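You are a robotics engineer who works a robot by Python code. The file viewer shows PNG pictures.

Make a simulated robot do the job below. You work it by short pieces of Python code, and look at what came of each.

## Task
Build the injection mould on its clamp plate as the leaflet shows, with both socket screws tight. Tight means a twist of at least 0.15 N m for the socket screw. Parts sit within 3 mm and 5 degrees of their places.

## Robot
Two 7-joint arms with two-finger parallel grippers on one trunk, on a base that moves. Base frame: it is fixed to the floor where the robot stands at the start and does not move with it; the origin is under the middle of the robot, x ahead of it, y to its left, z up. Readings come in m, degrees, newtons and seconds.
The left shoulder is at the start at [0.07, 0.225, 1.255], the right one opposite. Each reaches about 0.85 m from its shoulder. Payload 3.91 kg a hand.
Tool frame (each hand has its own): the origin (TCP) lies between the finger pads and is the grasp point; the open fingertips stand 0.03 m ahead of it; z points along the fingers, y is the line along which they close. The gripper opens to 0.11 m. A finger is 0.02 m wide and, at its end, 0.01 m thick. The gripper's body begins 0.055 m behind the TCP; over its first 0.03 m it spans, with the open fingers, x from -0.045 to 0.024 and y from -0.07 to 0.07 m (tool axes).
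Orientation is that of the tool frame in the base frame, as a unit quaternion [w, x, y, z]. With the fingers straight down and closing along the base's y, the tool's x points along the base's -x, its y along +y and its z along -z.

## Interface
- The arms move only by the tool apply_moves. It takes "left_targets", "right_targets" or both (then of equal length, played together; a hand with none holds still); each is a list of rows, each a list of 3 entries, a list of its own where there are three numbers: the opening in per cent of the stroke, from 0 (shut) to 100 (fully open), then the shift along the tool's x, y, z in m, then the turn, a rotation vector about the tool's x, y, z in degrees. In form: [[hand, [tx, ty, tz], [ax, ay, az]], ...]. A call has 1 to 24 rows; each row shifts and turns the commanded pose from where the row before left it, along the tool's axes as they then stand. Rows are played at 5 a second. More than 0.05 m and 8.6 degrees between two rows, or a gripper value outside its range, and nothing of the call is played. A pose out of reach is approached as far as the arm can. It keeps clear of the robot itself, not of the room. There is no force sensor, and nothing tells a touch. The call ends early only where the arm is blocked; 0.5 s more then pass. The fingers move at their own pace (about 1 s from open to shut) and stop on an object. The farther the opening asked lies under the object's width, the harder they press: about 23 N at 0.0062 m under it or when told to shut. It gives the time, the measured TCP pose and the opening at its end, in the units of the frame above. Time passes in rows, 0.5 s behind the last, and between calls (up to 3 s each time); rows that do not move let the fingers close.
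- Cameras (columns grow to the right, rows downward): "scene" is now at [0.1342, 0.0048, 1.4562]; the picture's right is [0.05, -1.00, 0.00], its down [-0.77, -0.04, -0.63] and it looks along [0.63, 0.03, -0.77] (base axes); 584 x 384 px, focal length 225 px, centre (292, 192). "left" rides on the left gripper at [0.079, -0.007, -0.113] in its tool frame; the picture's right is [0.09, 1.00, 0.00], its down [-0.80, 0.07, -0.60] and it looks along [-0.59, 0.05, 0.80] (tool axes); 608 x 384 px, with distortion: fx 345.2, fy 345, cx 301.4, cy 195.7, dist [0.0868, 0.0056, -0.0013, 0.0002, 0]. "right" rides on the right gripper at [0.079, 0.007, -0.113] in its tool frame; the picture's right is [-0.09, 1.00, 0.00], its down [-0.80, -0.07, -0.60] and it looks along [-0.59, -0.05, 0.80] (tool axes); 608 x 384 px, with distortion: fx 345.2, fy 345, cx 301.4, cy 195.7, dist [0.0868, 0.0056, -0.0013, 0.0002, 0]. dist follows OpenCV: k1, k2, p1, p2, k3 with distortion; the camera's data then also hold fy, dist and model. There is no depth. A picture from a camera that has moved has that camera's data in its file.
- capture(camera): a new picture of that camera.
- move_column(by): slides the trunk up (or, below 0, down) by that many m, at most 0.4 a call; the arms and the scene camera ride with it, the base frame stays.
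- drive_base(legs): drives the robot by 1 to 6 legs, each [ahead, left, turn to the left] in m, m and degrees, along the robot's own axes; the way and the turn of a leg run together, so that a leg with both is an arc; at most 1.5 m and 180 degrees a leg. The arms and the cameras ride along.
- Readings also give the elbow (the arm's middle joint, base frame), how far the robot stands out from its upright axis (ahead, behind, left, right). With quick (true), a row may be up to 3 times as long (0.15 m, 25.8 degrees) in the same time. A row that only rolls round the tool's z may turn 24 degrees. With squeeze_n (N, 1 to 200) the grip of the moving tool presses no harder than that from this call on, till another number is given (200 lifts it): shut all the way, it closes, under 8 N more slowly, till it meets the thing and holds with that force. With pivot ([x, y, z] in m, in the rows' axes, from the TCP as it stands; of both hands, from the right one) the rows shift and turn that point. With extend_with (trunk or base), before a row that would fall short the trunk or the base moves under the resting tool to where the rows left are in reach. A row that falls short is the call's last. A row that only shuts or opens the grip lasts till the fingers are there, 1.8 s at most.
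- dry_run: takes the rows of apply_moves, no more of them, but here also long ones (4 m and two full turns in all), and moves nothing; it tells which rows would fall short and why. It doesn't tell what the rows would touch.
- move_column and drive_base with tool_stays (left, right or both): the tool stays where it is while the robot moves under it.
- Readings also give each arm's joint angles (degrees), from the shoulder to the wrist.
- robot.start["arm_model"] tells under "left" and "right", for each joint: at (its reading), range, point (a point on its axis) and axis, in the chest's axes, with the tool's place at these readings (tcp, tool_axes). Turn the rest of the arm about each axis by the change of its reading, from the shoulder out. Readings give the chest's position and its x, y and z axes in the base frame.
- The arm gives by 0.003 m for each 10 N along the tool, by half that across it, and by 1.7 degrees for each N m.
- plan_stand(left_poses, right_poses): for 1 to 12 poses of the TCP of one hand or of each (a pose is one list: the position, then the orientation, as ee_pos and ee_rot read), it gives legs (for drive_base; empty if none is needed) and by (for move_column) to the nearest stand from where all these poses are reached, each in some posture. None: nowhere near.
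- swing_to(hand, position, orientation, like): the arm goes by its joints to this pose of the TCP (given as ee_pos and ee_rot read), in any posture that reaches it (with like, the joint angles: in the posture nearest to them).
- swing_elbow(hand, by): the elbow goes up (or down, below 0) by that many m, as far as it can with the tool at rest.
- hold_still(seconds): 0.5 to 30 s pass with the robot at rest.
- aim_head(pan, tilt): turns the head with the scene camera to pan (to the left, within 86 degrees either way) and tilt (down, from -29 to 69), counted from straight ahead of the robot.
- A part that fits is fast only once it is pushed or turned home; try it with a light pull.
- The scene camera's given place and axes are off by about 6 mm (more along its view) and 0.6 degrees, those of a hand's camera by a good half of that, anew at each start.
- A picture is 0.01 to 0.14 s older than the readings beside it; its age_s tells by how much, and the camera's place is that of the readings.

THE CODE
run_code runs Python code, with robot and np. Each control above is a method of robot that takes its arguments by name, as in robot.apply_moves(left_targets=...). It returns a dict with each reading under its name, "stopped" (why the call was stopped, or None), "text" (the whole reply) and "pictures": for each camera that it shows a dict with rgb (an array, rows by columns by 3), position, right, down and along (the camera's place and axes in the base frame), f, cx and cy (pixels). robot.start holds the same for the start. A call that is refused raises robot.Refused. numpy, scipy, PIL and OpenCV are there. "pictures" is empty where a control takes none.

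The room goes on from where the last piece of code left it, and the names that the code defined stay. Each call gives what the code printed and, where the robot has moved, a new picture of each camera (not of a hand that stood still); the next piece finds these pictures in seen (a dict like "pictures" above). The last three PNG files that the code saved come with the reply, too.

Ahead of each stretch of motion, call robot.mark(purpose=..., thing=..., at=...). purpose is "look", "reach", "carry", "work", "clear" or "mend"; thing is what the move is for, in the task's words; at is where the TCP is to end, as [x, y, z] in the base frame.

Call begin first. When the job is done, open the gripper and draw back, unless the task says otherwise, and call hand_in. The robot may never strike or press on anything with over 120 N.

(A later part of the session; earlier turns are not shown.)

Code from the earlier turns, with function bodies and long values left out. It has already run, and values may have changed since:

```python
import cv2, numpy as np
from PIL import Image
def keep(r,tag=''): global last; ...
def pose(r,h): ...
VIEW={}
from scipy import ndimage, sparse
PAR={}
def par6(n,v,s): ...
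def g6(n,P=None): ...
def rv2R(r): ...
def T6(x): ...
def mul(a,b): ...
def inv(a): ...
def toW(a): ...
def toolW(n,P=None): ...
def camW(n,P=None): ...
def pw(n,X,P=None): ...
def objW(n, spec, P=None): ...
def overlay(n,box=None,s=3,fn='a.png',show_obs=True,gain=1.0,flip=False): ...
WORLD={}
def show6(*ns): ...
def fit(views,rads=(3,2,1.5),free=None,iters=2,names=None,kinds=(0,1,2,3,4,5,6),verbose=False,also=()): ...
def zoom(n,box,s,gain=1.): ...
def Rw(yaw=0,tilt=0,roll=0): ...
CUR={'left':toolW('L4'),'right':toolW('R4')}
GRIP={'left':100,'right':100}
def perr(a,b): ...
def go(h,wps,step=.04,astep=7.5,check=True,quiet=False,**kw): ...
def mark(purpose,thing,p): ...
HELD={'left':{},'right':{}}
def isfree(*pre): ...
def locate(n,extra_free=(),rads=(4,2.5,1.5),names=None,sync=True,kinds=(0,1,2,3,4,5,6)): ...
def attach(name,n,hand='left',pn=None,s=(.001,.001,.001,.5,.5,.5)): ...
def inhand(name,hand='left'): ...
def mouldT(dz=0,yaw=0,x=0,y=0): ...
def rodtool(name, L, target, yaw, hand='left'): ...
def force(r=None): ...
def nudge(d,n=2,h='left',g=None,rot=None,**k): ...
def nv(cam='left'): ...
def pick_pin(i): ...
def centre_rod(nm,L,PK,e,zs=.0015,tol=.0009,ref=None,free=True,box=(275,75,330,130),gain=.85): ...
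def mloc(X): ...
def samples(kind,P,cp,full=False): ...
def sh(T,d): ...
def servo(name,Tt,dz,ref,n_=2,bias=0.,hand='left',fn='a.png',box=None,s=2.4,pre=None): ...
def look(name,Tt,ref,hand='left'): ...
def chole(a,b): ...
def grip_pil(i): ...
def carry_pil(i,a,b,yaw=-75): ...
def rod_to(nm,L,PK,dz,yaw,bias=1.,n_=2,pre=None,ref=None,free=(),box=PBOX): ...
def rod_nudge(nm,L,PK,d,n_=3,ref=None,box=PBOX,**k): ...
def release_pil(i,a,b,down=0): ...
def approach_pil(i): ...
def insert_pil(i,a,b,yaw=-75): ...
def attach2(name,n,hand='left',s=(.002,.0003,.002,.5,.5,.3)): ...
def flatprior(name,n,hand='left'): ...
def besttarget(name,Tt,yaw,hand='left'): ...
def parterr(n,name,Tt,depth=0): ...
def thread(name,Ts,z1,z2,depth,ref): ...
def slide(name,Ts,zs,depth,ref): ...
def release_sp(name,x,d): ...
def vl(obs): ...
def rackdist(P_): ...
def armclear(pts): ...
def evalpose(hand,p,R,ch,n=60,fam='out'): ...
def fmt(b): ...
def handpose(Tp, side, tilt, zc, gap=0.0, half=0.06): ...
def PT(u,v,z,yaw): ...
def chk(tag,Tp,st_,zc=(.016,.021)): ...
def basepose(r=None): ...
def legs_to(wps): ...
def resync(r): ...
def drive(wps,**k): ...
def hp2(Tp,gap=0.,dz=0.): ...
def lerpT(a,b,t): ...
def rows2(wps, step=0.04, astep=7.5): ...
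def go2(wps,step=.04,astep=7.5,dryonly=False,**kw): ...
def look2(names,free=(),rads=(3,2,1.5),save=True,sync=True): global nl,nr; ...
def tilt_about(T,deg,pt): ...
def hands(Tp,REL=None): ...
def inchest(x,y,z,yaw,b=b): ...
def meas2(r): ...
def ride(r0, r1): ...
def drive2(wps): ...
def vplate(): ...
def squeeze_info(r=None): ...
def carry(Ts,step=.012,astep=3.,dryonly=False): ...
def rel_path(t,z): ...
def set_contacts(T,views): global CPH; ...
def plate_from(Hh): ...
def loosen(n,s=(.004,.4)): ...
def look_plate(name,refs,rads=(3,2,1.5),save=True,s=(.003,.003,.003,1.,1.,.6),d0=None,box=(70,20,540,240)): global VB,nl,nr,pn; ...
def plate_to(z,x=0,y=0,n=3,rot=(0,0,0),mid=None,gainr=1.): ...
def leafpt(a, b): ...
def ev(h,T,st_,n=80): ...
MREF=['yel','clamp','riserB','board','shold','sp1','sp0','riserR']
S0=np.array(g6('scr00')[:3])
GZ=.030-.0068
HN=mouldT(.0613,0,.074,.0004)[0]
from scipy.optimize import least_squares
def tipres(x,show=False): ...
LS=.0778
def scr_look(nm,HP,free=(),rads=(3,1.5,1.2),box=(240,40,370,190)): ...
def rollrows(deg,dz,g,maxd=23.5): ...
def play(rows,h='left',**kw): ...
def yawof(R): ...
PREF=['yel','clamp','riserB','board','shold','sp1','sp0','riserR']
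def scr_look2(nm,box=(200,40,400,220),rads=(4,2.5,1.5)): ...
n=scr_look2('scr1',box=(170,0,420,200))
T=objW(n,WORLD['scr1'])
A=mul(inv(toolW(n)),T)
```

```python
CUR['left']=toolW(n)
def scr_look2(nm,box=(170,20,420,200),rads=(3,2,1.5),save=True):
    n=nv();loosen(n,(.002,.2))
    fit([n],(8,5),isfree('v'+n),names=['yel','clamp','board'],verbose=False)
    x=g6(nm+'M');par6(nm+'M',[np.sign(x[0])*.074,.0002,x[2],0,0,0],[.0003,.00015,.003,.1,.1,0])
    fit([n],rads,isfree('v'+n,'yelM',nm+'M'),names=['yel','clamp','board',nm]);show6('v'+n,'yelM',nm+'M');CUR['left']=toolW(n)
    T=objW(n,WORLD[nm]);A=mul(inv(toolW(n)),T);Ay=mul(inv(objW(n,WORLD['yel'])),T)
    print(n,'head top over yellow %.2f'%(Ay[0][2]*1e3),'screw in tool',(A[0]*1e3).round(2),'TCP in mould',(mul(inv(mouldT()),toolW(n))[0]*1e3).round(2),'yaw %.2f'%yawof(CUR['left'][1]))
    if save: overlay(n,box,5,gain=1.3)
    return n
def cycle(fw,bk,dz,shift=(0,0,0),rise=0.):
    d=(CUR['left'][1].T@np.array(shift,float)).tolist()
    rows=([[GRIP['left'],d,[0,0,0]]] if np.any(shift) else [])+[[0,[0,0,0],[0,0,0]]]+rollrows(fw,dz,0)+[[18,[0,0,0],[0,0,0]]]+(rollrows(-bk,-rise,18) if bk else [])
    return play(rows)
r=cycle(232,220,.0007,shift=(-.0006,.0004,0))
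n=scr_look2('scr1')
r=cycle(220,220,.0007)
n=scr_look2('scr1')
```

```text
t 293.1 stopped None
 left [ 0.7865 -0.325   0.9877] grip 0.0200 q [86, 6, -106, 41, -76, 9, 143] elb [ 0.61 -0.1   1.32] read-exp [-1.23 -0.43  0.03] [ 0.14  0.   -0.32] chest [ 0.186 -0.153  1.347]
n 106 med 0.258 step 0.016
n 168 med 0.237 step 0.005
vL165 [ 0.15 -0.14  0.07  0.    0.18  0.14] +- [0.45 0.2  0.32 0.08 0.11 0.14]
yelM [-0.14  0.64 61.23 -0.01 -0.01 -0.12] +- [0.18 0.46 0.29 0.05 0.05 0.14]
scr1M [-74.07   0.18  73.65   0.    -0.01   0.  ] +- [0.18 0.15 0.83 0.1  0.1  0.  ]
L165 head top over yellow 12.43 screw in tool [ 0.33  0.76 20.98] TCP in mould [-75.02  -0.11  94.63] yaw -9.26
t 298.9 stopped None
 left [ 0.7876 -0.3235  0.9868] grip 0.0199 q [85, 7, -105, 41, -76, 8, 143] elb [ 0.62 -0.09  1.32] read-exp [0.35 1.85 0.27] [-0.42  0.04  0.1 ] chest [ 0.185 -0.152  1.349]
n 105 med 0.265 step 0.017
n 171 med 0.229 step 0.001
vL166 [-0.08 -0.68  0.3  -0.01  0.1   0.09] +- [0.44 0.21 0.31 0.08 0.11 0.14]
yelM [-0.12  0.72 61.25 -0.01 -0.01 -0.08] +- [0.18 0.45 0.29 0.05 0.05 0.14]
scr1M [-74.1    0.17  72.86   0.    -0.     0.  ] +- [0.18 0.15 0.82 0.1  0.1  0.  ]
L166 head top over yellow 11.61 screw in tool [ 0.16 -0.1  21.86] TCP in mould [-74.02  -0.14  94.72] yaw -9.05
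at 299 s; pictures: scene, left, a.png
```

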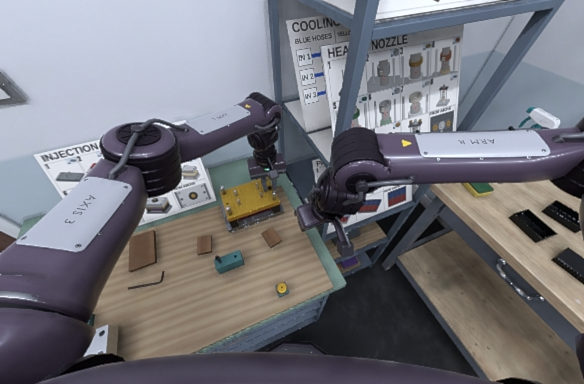

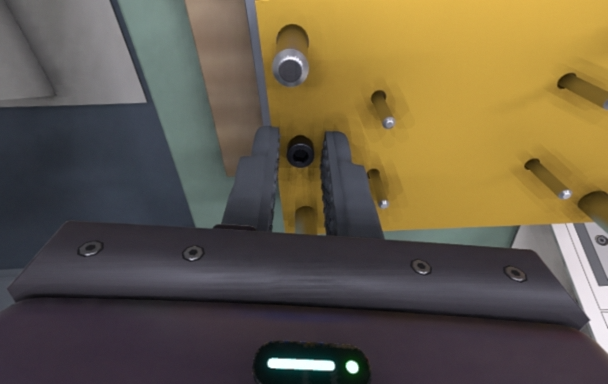

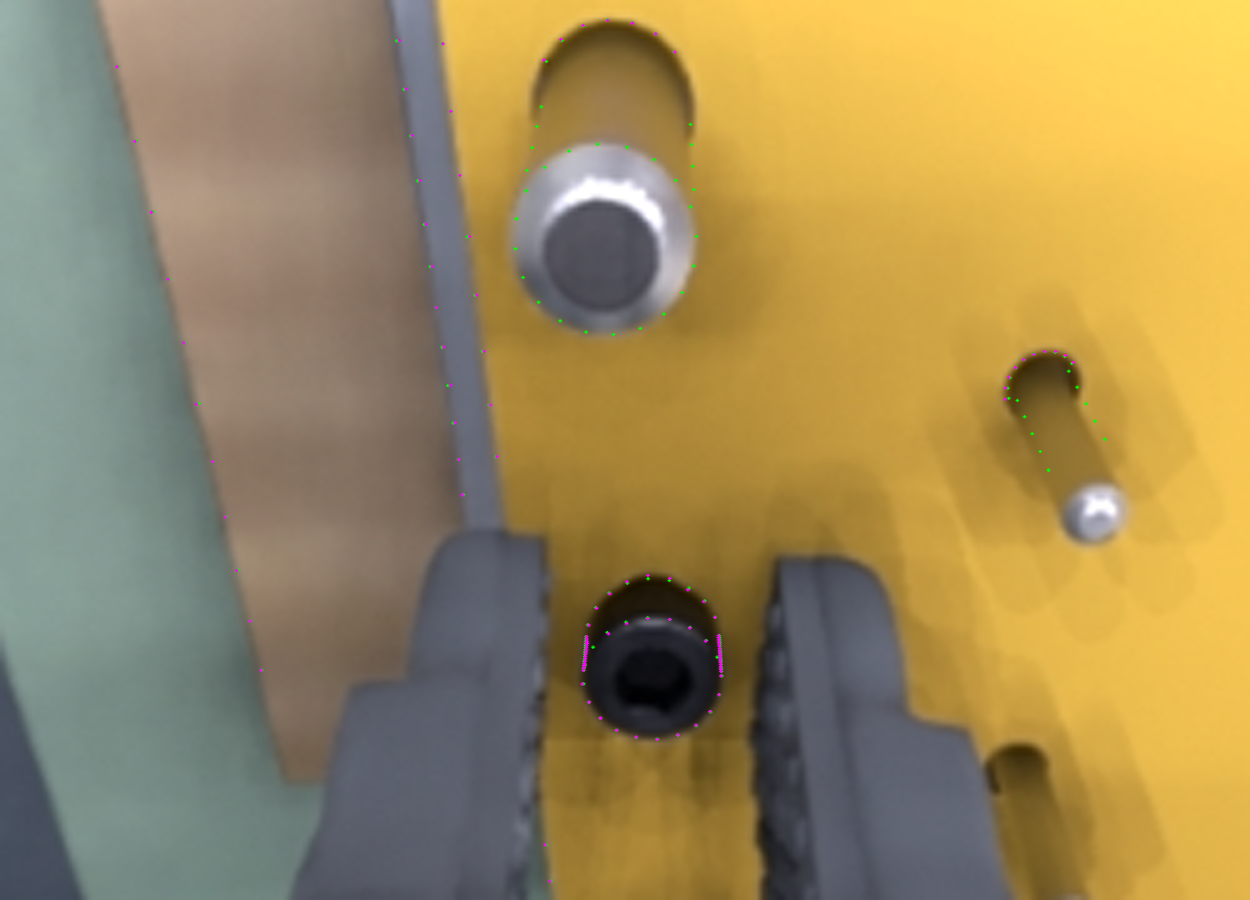

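```python
for i in range(3):
    r=cycle(220,220,.0007)
    n=scr_look2('scr1')
```

```text
t 304.4 stopped None
 left [ 0.7877 -0.3255  0.9843] grip 0.0191 q [85, 6, -104, 39, -76, 8, 142] elb [ 0.62 -0.1   1.32] read-exp [ 0.42 -1.14 -2.32] [-0.   -0.23 -0.11] chest [ 0.185 -0.152  1.349]
n 110 med 0.26 step 0.034
n 172 med 0.24 step 0.002
vL167 [-1.14 -0.59  0.81  0.04  0.11 -0.  ] +- [0.45 0.2  0.32 0.08 0.11 0.14]
yelM [-0.13  0.91 61.25 -0.01 -0.   -0.  ] +- [0.18 0.46 0.29 0.05 0.05 0.14]
scr1M [-74.11   0.16  71.93  -0.     0.     0.  ] +- [0.18 0.15 0.84 0.1  0.1  0.  ]
L167 head top over yellow 10.69 screw in tool [ 0.1   1.47 21.  ] TCP in mould [-75.62   0.18  92.93] yaw -9.15
t 310.6 stopped None
 left [ 0.7877 -0.3252  0.9843] grip 0.0202 q [86, 6, -106, 40, -76, 10, 143] elb [ 0.61 -0.1   1.32] read-exp [ 0.72  0.75 -0.53] [-0.11 -0.02  0.12] chest [ 0.184 -0.153  1.347]
n 106 med 0.264 step 0.036
n 172 med 0.221 step 0.002
vL168 [-0.49  0.02  0.63  0.06  0.09  0.07] +- [0.44 0.2  0.31 0.08 0.11 0.14]
yelM [-0.36  0.81 61.24 -0.01 -0.   -0.13] +- [0.18 0.46 0.29 0.05 0.05 0.14]
scr1M [-74.03   0.17  71.08  -0.     0.     0.  ] +- [0.18 0.15 0.84 0.1  0.1  0.  ]
L168 head top over yellow 9.84 screw in tool [ 0.06  1.2  21.88] TCP in mould [-75.25   0.14  92.95] yaw -8.93
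t 316.3 stopped None
 left [ 0.7849 -0.3229  0.9854] grip 0.0198 q [85, 7, -105, 41, -76, 8, 143] elb [ 0.62 -0.09  1.32] read-exp [-2.17  2.6   0.55] [-0.06 -0.22  0.13] chest [ 0.182 -0.151  1.35 ]
n 110 med 0.43 step 0.065
n 172 med 0.265 step 0.019
vL169 [-0.57 -0.04  0.55  0.11  0.12  0.02] +- [0.45 0.2  0.31 0.08 0.11 0.14]
yelM [ 0.37  1.06 61.23 -0.01 -0.   -0.17] +- [0.18 0.47 0.29 0.05 0.05 0.14]
scr1M [-74.08   0.16  69.95  -0.     0.     0.  ] +- [0.18 0.15 0.83 0.1  0.1  0.  ]
L169 head top over yellow 8.72 screw in tool [-2.1  -0.68 22.96] TCP in mould [-73.11   2.06  92.92] yaw -8.77
at 316 s; pictures: scene, a.png
```

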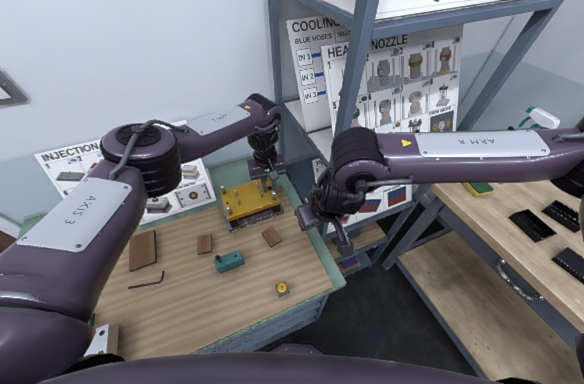

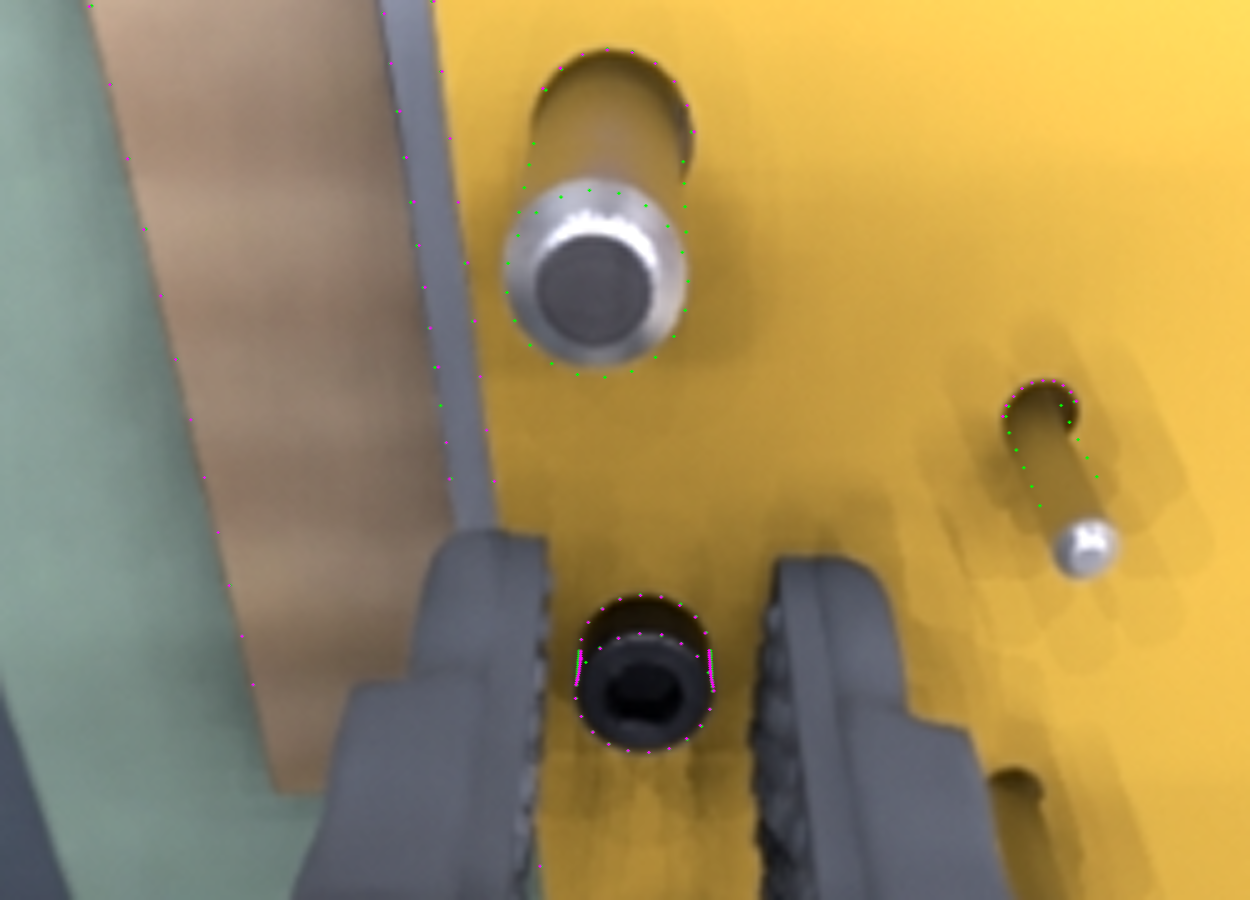

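```python
r=play([[18,(CUR['left'][1].T@np.array([.0006,-.0003,.0024])).tolist(),[0,0,0]],[0,[0,0,0],[0,0,0]]])
na=scr_look2('scr1',save=False)
r=play(rollrows(220,.0004,0))
nb=nv();loosen(nb,(.002,.2));fit([nb],(6,4,2.5,1.5),isfree('v'+nb),names=['yel','clamp','board']);print(perr(toolW(nb),CUR['left']))
Image.fromarray(np.hstack([zoom(k,(275,125,325,175),12,2.5) for k in(na,nb)])).save('a.png')
```

```text
t 317.1 stopped None
 left [ 0.7857 -0.3251  0.9848] grip 0.0124 q [85, 7, -105, 41, -76, 8, 143] elb [ 0.61 -0.1   1.32] read-exp [-0.05 -1.37 -3.11] [ 0.07 -0.06 -0.51] chest [ 0.184 -0.151  1.349]
n 107 med 0.258 step 0.075
n 121 med 0.239 step 0.004
vL170 [0.09 0.75 0.74 0.08 0.12 0.15] +- [0.58 0.22 0.32 0.09 0.11 0.13]
yelM [ 0.22  0.57 61.23 -0.01 -0.   -0.25] +- [0.2  0.58 0.29 0.05 0.05 0.14]
scr1M [-74.13   0.18  70.7   -0.     0.     0.  ] +- [0.21 0.15 1.07 0.1  0.1  0.  ]
L170 head top over yellow 9.47 screw in tool [-0.76  0.02 22.22] TCP in mould [-74.08   0.82  92.92] yaw -9.12
t 319.7 stopped None
 left [ 0.7873 -0.3239  0.9846] grip 0.0120 q [93, 5, -126, 48, -63, 26, -64] elb [ 0.61 -0.1   1.35] read-exp [ 0.91  0.47 -0.52] [ 0.   -0.2  -0.27] chest [ 0.185 -0.152  1.346]
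n 187 med 0.173 step 0.273
(array([ 2.31, -1.02,  0.55]), array([ 0.01,  0.21, -0.13]))
at 320 s; pictures: scene, left, a.png
```

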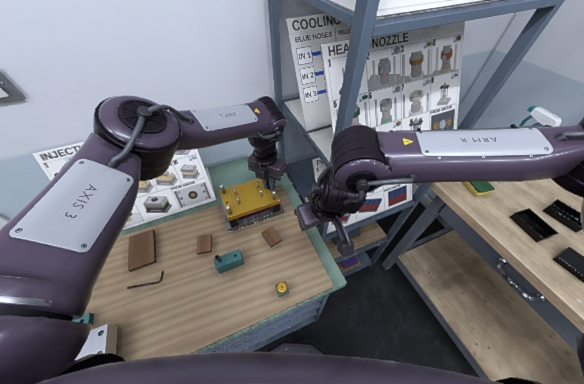

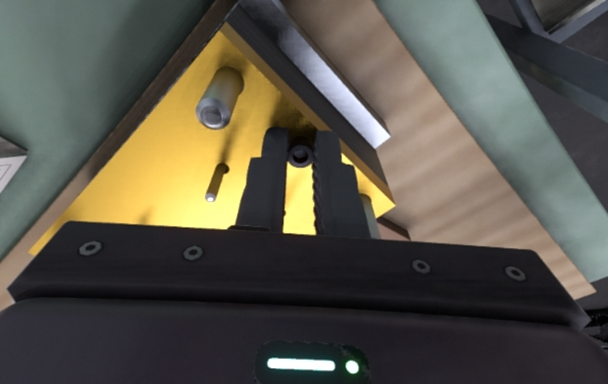

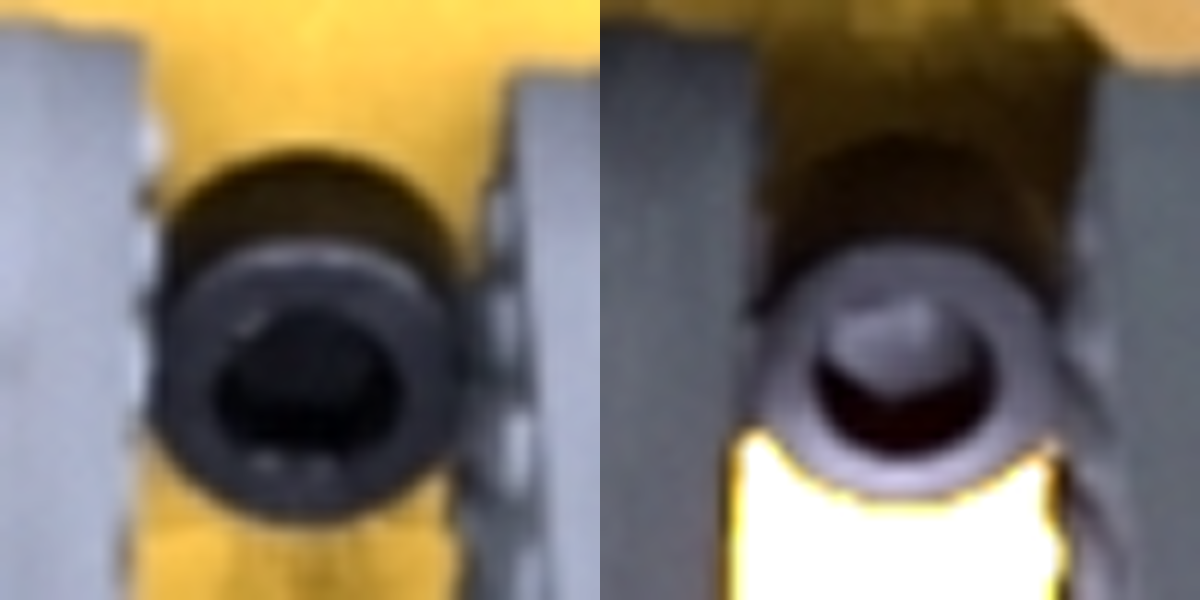

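```python
def headrect(n,C,Rr=np.eye(3),half=.008,N=160):
    a=np.linspace(-half,half,N);A_,B_=np.meshgrid(a,-a);X=C+np.stack([A_,B_,0*A_],-1).reshape(-1,3)@Rr.T
    p=pw(n,X).reshape(N,N,2)
    return ndimage.map_coordinates(VIEW[n]['ycc'][...,0],[p[...,1],p[...,0]],order=3)
def hexangle(n,C,show=None):
    # template fit: bright annulus with a dark hexagon; returns the direction (deg, bench frame) of a corner, mod 60
    im=headrect(n,C);N=len(im);a=np.linspace(-8,8,N);X,Y=np.meshgrid(a,-a)
    def model(x):
        cx,cy,th,af,bl=x;r=np.hypot(X-cx,Y-cy);d=np.max([(X-cx)*np.cos(np.radians(th+30+60*k))+(Y-cy)*np.sin(np.radians(th+30+60*k)) for k in range(6)],0)
        return ndimage.gaussian_filter(1/(1+np.exp(-(d-af)/.05)),abs(bl)/.1),r
    best=None;m0=np.hypot(X,Y)<4.9
    def res(x):
        M,r=model(x);A=np.stack([M,M*X,M*Y,(1-M),(1-M)*X,(1-M)*Y,(1-M)*X*X,(1-M)*Y*Y,(1-M)*X*Y],-1)[m0];c=np.linalg.lstsq(A,im[m0],rcond=None)[0];return A@c-im[m0]
    for th in(5,25,45):
        s=least_squares(res,[0,0,th,3.2,.3],x_scale=[.1,.1,3,.1,.05],diff_step=None,max_nfev=25)
        if best is None or s.cost<best.cost: best=s
    return best.x[2]%60,best.x.round(2),np.sqrt(2*best.cost/m0.sum()),im
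ims=[]
for k,z in(('L164',74.05),('L165',73.65),('L166',72.86),('L167',71.93),('L168',71.08),('L169',69.95),('L170',70.7)):
    cp=camW(k)[0];C=objW(k,WORLD['clamp']);Ck=mul(C,T6([-.0741,.0002,z/1e3,0,0,0]))[0]
    o=hexangle(k,Ck);print(k,round(o[0],1),o[1],round(o[2],2));ims.append(o[3])
Ck=mul(toolW(nb),T6([-.0005,0,.0228,0,0,0]))[0];o=hexangle(nb,Ck);print(nb,o[:3]);ims.append(o[3])
ims=[np.clip(i/np.median(i[20:30,70:90])*120,0,255) for i in ims]
Image.fromarray(cv2.resize(np.vstack([np.hstack(ims[:4]),np.hstack(ims[4:])]).astype(np.uint8),None,fx=2,fy=2)).save('a.png')
```

```text
L164 45.8 [ 0.08 -0.02 45.84  3.3   0.47] 3.54
L165 52.4 [-0.31  0.12 52.37  3.26  0.42] 4.12
L166 13.9 [-0.09  0.16 13.87  3.23  0.46] 3.57
L167 45.3 [-0.14  0.16 45.35  3.29  0.55] 3.04
L168 57.7 [-0.18  0.35 -2.3   3.04  0.45] 3.5
L169 13.8 [-0.18  0.08 13.77  3.35  0.54] 4.04
L170 10.6 [-0.06  0.12 10.56  3.19  0.54] 2.96
L171 (np.float64(57.36933147476352), array([ 0.13,  0.06, -2.63,  3.31,  0.74]), np.float64(5.5904154679285885))
at 320 s; pictures: a.png
```

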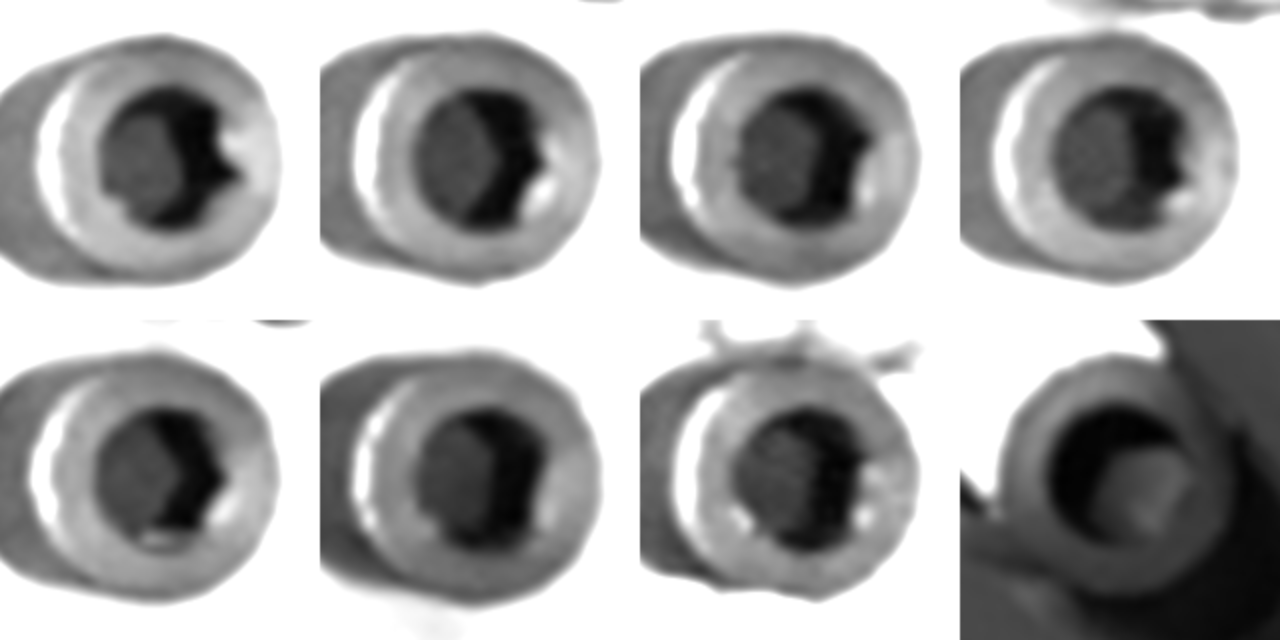

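```python
CUR['left']=toW(pose(last,'left'));p,R=CUR['left']
mark('reach','socket screw',S0+[0,0,GZ])
r=go('left',[(p,R,dict(g=18)),(p+[0,0,.02],R,dict(n=1)),(p+[0,.005,.05],Rw(-215),dict(n=2,g=24)),(np.array([.70,-.20,1.035]),Rw(-150),{}),(S0+[.005,-.005,GZ+.04],Rw(-98),{}),(S0+[0,0,GZ+.016],Rw(-90),dict(n=2))],step=.035,astep=8.4)
n=nv();loosen(n,(.002,.2));locate(n,names=MREF+['scr0'],rads=(6,4,2.5,1.5));overlay(n,(100,0,520,250),2.5,gain=1.4);print(perr(CUR['left'],(S0+[0,0,GZ],Rw(-90))))
```

```text
t 325.4 stopped None
 left [ 0.6175 -0.108   0.987 ] grip 0.0267 q [94, 57, -116, 120, -69, -9, 87] elb [0.61 0.16 1.35] read-exp [-1.71 -0.93 -0.73] [-0.32 -0.02  0.22] chest [ 0.184 -0.151  1.352]
n 396 med 0.215 step 0.005
vL172 [0.35 0.21 0.21 0.05 0.02 0.12] +- [0.08 0.18 0.26 0.08 0.08 0.05]
 vision-expected [-0.63 -0.69  0.23] [-0.2   0.06  0.29]
(array([-0.63, -0.69, 16.23]), array([-0.2 ,  0.06,  0.29]))
at 325 s; pictures: scene, left, a.png
```

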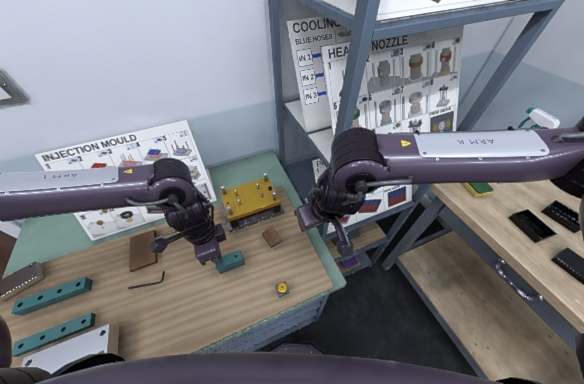

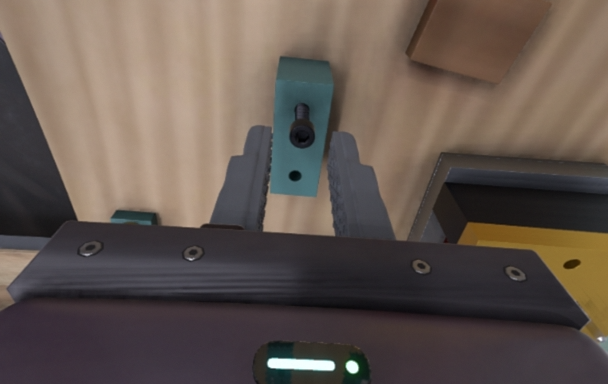

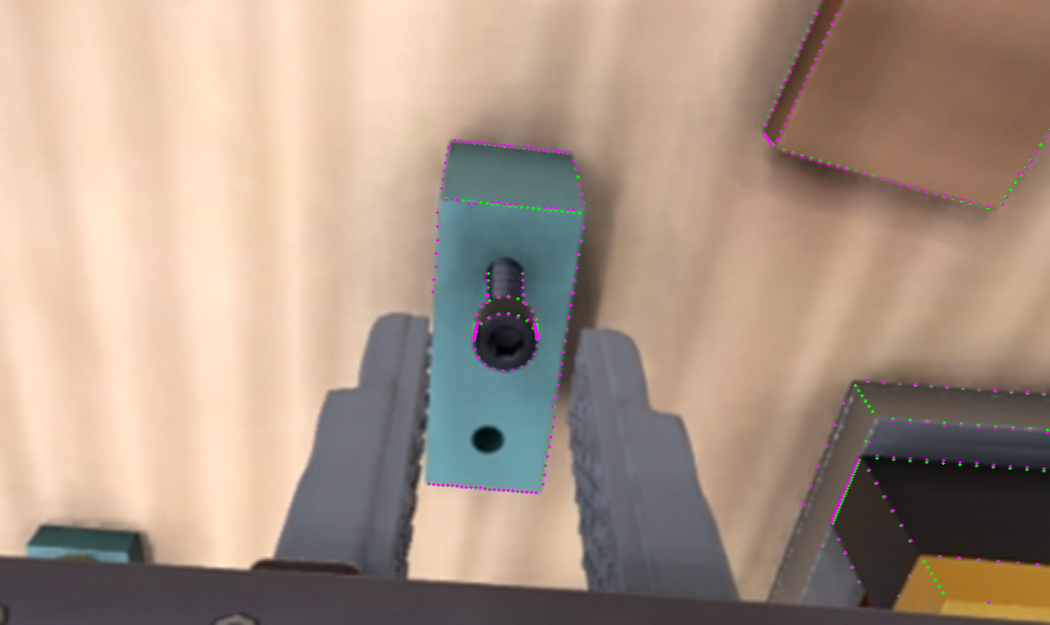

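```python
r=go('left',[(S0+[-.0003,-.0003,GZ],Rw(-90),dict(n=3,g=18))],quiet=True)
n=nv();loosen(n,(.002,.2));locate(n,names=MREF+['scr0'],rads=(4,2.5,1.5));e=perr(CUR['left'],(S0+[0,0,GZ],Rw(-90)));print(e)
if np.abs(e[0]).max()<1.0:
    r=nudge([0,0,0],1,g=0)
    n=nv();loosen(n,(.002,.2));locate(n,names=MREF,rads=(4,2.5,1.5));print(perr(CUR['left'],(S0+[0,0,GZ],Rw(-90))))
overlay(n,(100,0,520,250),2.5,gain=1.4);
```

```text
n 352 med 0.222 step 0.009
vL173 [ 0.15  0.46  0.8  -0.02 -0.03  0.21] +- [0.06 0.17 0.24 0.08 0.07 0.05]
 vision-expected [-0.36 -0.51  0.83] [ 0.08 -0.4   0.39]
(array([-0.66, -0.81,  0.83]), array([ 0.08, -0.4 ,  0.39]))
t 327.1 stopped None
 left [ 0.6179 -0.1088  0.9724] grip 0.0118 q [92, 56, -116, 119, -68, -11, 87] elb [0.61 0.16 1.35] read-exp [-0.67 -0.88 -0.15] [ 0.1   0.08 -0.24] chest [ 0.184 -0.151  1.352]
n 273 med 0.247 step 0.015
vL174 [ 0.31  0.8   0.82 -0.18  0.02  0.18] +- [0.16 0.23 0.29 0.12 0.11 0.06]
 vision-expected [0.15 0.08 0.13] [-0.13  0.13 -0.02]
(array([-0.5 , -0.73,  0.95]), array([-0.05, -0.27,  0.37]))
at 327 s; pictures: scene, left, a.png
```

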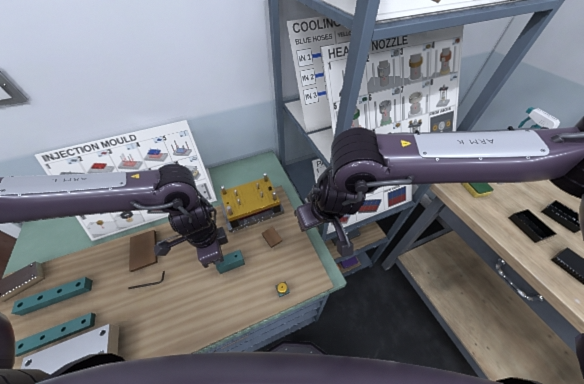

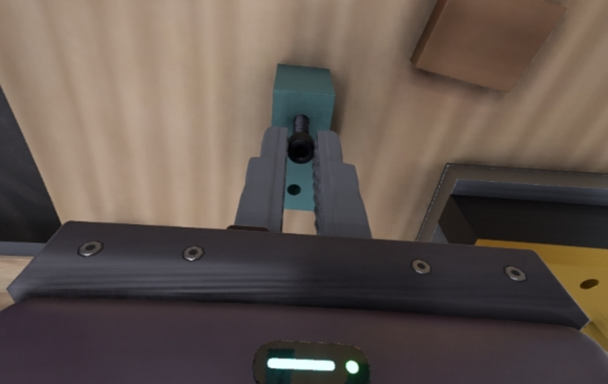

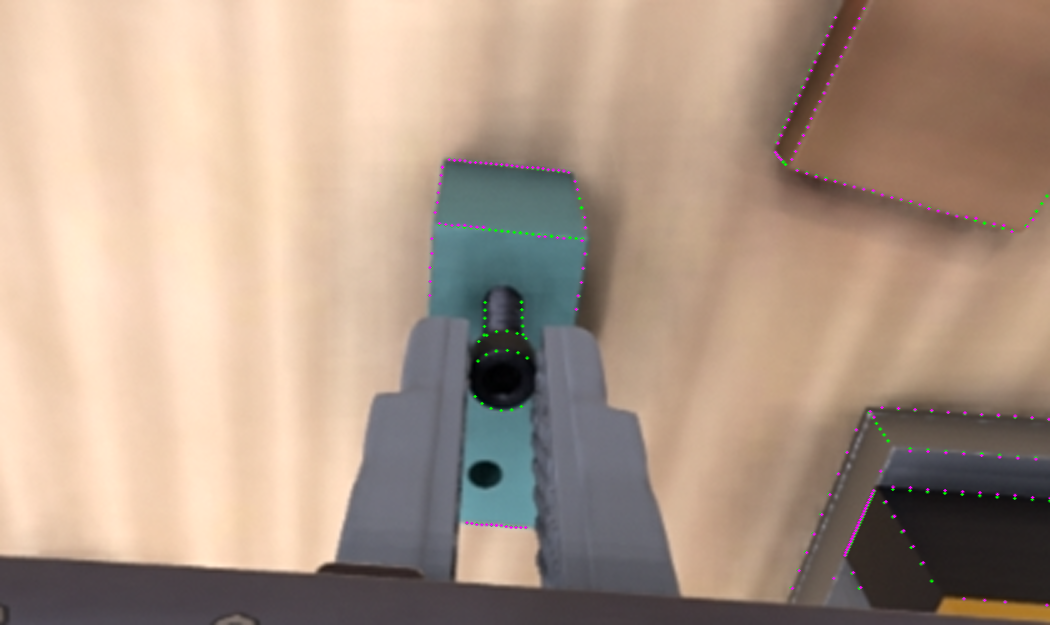

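```python
attach('scr0',n);x=g6('scr0H');par6('scr0H',[x[0],0,x[2],.15,0,0],[.0003,.0001,.0003,.25,.5,0]);show6('scr0H')
par6('yelM',[0,.0006,.0613,0,0,0],[.0005,.0005,.0002,.05,.05,.2]);par6('scr1M',[-.0741,.0002,.0692,0,0,0],[.0003,.0003,.001,.1,.1,0])
mark('carry','socket screw',HN+[0,0,.035])
p=CUR['left'][0].copy();R0=CUR['left'][1]
r=go('left',[(p+[0,0,.015],R0,dict(n=2)),(p+[0,0,.052],R0,dict(n=3)),(p+[.025,-.01,.10],Rw(-80),dict(n=2)),(np.array([.71,-.145,1.10]),Rw(-52),{}),(np.array([.775,-.171,1.10]),Rw(-26),{}),(HN+[0,0,.122],Rw(-20),dict(n=2))],step=.03)
PREF=['yel','clamp','riserB','board','shold','sp1','sp0','riserR']
n=nv();loosen(n,(.002,.2));fit([n],(8,5),isfree('v'+n),names=PREF,verbose=False);locate(n,('yelM','scr0H'),names=PREF+['scr0'],rads=(4,2.5,1.5))
HN=mul(objW(n,WORLD['yel']),T6([.074,0,0,0,0,0]))[0];T=objW(n,VIEW[n]['objs']['scr0']);tip=T[0]-T[1][:,2]*LS;print('tip-hole',((tip-HN)*1e3).round(2),np.degrees(T[1][:2,2]).round(2))
im=overlay(n,(240,40,370,190),5,None,gain=1.3)
d=camW(n)[0]-tip;d[2]=0;d/=np.linalg.norm(d);q=pw(n,tip+d*.0035)[0];print(q)
cv2.circle(im,(int((q[0]-240+.5)*5),int((q[1]-40+.5)*5)),2,(255,0,0),-1);Image.fromarray(im).save('a.png')
```

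```text
scr0H [ -0.75   0.   -24.15   0.15   0.     0.  ] +- [0. 0. 0. 0. 0. 0.]
t 331.6 stopped None
 left [ 0.7894 -0.1795  1.075 ] grip 0.0118 q [107, 36, -120, 81, -73, 16, 140] elb [0.63 0.06 1.41] read-exp [ 1.65 -3.22 -0.93] [ 0.37  0.19 -0.34] chest [ 0.185 -0.151  1.347]
n 247 med 0.286 step 0.034
n 289 med 0.208 step 0.008
vL175 [-0.59  0.45  1.02  0.07 -0.04 -0.01] +- [0.45 0.42 0.36 0.12 0.12 0.07]
yelM [ 0.1   0.77 61.25  0.01 -0.01 -0.39] +- [0.21 0.18 0.19 0.05 0.05 0.07]
scr0H [ -0.88  -0.02 -24.26  -0.05  -0.13   0.  ] +- [0.16 0.07 0.26 0.11 0.46 0.  ]
 vision-expected [ 1.24 -2.73 -0.02] [ 0.42  0.14 -0.38]
tip-hole [ 0.19 -1.92 19.97] [ 0.03 -0.33]
[300.4139  86.1999]
at 332 s; pictures: scene, left, a.png
```

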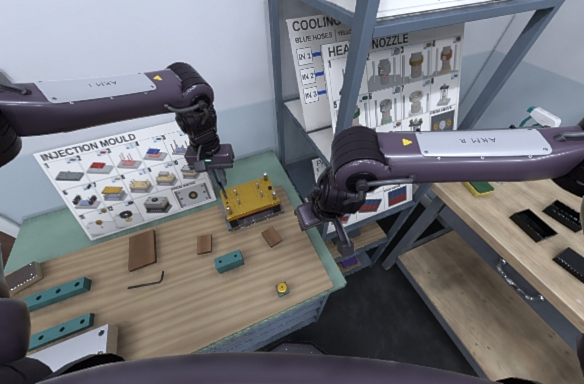

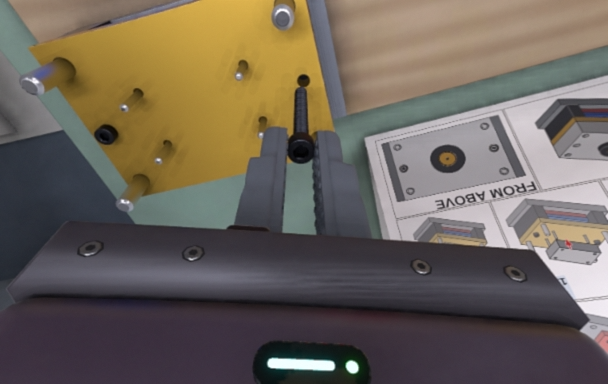

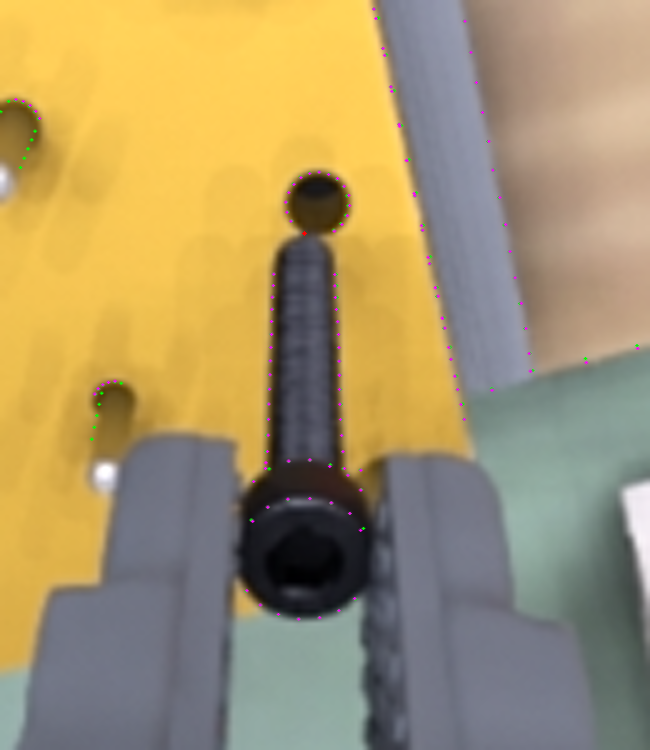

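```python
tgt=rodtool('scr0',LS,HN+[0,0,.0035],-20);Rh=lerpT(CUR['left'],tgt,.5)[1];H_=inhand('scr0');ph=HN+[0,-.0005,.0035]-Rh@(H_[0]-H_[1][:,2]*LS)
r=go('left',[(ph,Rh,dict(n=3))],quiet=True)
n,e=scr_look('scr0',HN)
```

```text
n 244 med 0.226 step 0.028
vL176 [-1.24 -0.03  0.65  0.06 -0.08  0.02] +- [0.22 0.17 0.2  0.08 0.08 0.05]
 vision-expected [-0.95  0.84 -0.84] [ 0.1  -0.06 -0.18]
L176 tip-hole [-0.84  0.52  2.66] head-hole [-0.9   0.16 80.46] axis [-0.05 -0.26]
at 333 s; pictures: scene, left, a.png
```

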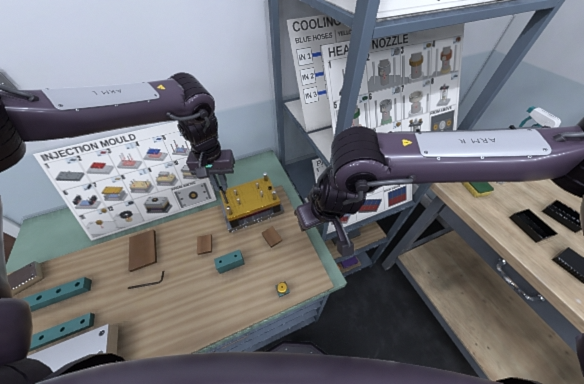

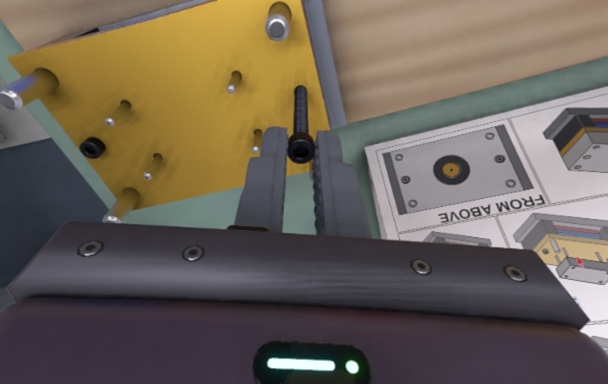

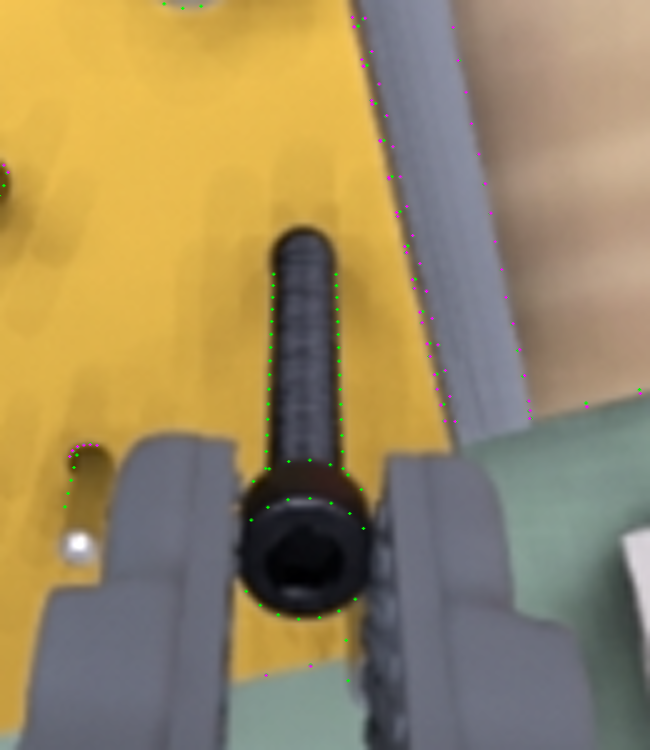

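```python
p,R=CUR['left']
r=go('left',[(p+[.0009,-.0005,-.001],R,dict(n=1)),(p+[.001,-.0005,-.011],R,dict(n=3))],quiet=True);print(force())
n,e=scr_look('scr0',HN,free=('scr0H',))
if e[2]<-.005 and abs(g6('scr0H')[2]+.0242)<.0007:
    T=objW(n,VIEW[n]['objs']['scr0']);d=HN-T[0]
    r=nudge([d[0]*.8,d[1]*.8,-.026-e[2]],3,quiet=True);print(force())
    n,e=scr_look('scr0',HN,free=('scr0H',))
    if e[2]<-.023 and abs(g6('scr0H')[2]+.0242)<.0007:
        T=objW(n,VIEW[n]['objs']['scr0']);d=HN-T[0]
        r=nudge([d[0]*.8,d[1]*.8,-.058-e[2]],4,quiet=True);print(force())
        n,e=scr_look('scr0',HN,free=('scr0H',),box=(200,40,400,220))
```

```text
[ 0.1846 -0.1507  1.3478]
n 293 med 0.203 step 0.003
vL177 [-0.61 -0.16  0.43  0.08 -0.07 -0.06] +- [0.19 0.15 0.19 0.07 0.07 0.05]
scr0H [ -0.89  -0.02 -24.25  -0.    -0.03   0.  ] +- [0.16 0.07 0.26 0.12 0.46 0.  ]
 vision-expected [-0.53 -0.88  2.24] [ 0.04  0.03 -0.04]
L177 tip-hole [-0.55 -0.68 -6.09] head-hole [-0.46 -1.2  71.7 ] axis [ 0.07 -0.38]
[ 0.1846 -0.1508  1.3478]
n 270 med 0.227 step 0.003
vL178 [-0.47  0.    0.64  0.03 -0.06 -0.03] +- [0.14 0.12 0.18 0.07 0.07 0.04]
scr0H [ -0.88  -0.02 -24.26   0.05  -0.06   0.  ] +- [0.16 0.08 0.26 0.16 0.47 0.  ]
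 vision-expected [-1.08  1.47 -1.04] [-0.18 -0.02  0.01]
L178 tip-hole [ -1.16   1.47 -27.05] head-hole [-1.16  1.15 50.75] axis [ 0.   -0.24]
[ 0.1846 -0.1503  1.3478]
n 213 med 0.292 step 0.008
vL179 [-0.49 -0.98 -0.    0.06  0.05  0.04] +- [0.1  0.08 0.15 0.07 0.06 0.04]
scr0H [ -0.9   -0.01 -24.24   0.13   0.02   0.  ] +- [0.16 0.08 0.26 0.24 0.48 0.  ]
 vision-expected [ 0.86 -1.97 -1.43] [0.35 0.1  0.02]
L179 tip-hole [  0.38  -0.64 -59.41] head-hole [ 0.57 -1.57 18.39] axis [ 0.14 -0.69]
at 336 s; pictures: scene, left, a.png
```

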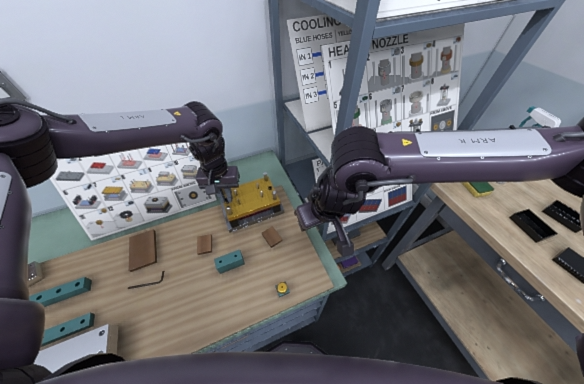

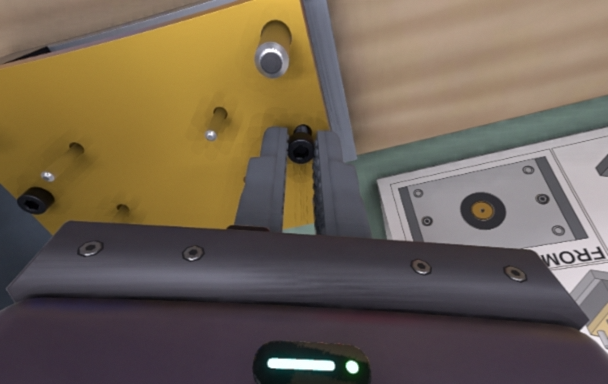

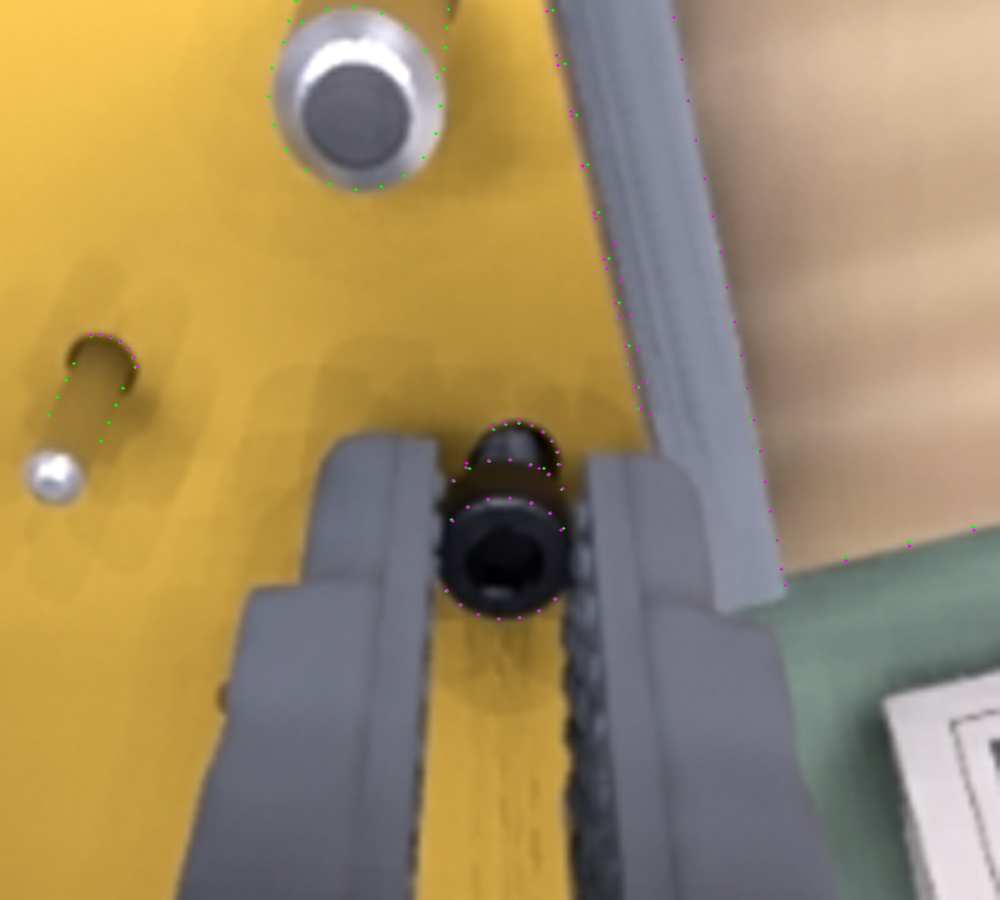

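```python
p,R=CUR['left'];R2=rv2R(np.radians([-.3,0,0]))@R
r=go('left',[(p+[-.0003,.0009,-.001],R2,dict(n=1)),(p+[-.0003,.0009,-.0068],R2,dict(n=3))],quiet=True);print(force())
n,e=scr_look('scr0',HN,free=('scr0H',),box=(200,40,400,220))
```

```text
[ 0.1849 -0.1499  1.3467]
n 195 med 0.287 step 0.029
vL180 [-0.82 -0.32  1.14  0.02  0.09 -0.05] +- [0.09 0.09 0.15 0.07 0.06 0.04]
scr0H [ -0.57   0.   -24.05   0.15   0.02   0.  ] +- [0.16 0.09 0.26 0.25 0.48 0.  ]
 vision-expected [-0.28  0.99  0.96] [-0.36 -0.12  0.08]
L180 tip-hole [  0.34  -0.01 -65.07] head-hole [ 0.36 -0.07 12.73] axis [ 0.02 -0.04]
at 337 s; pictures: scene, left, a.png
```

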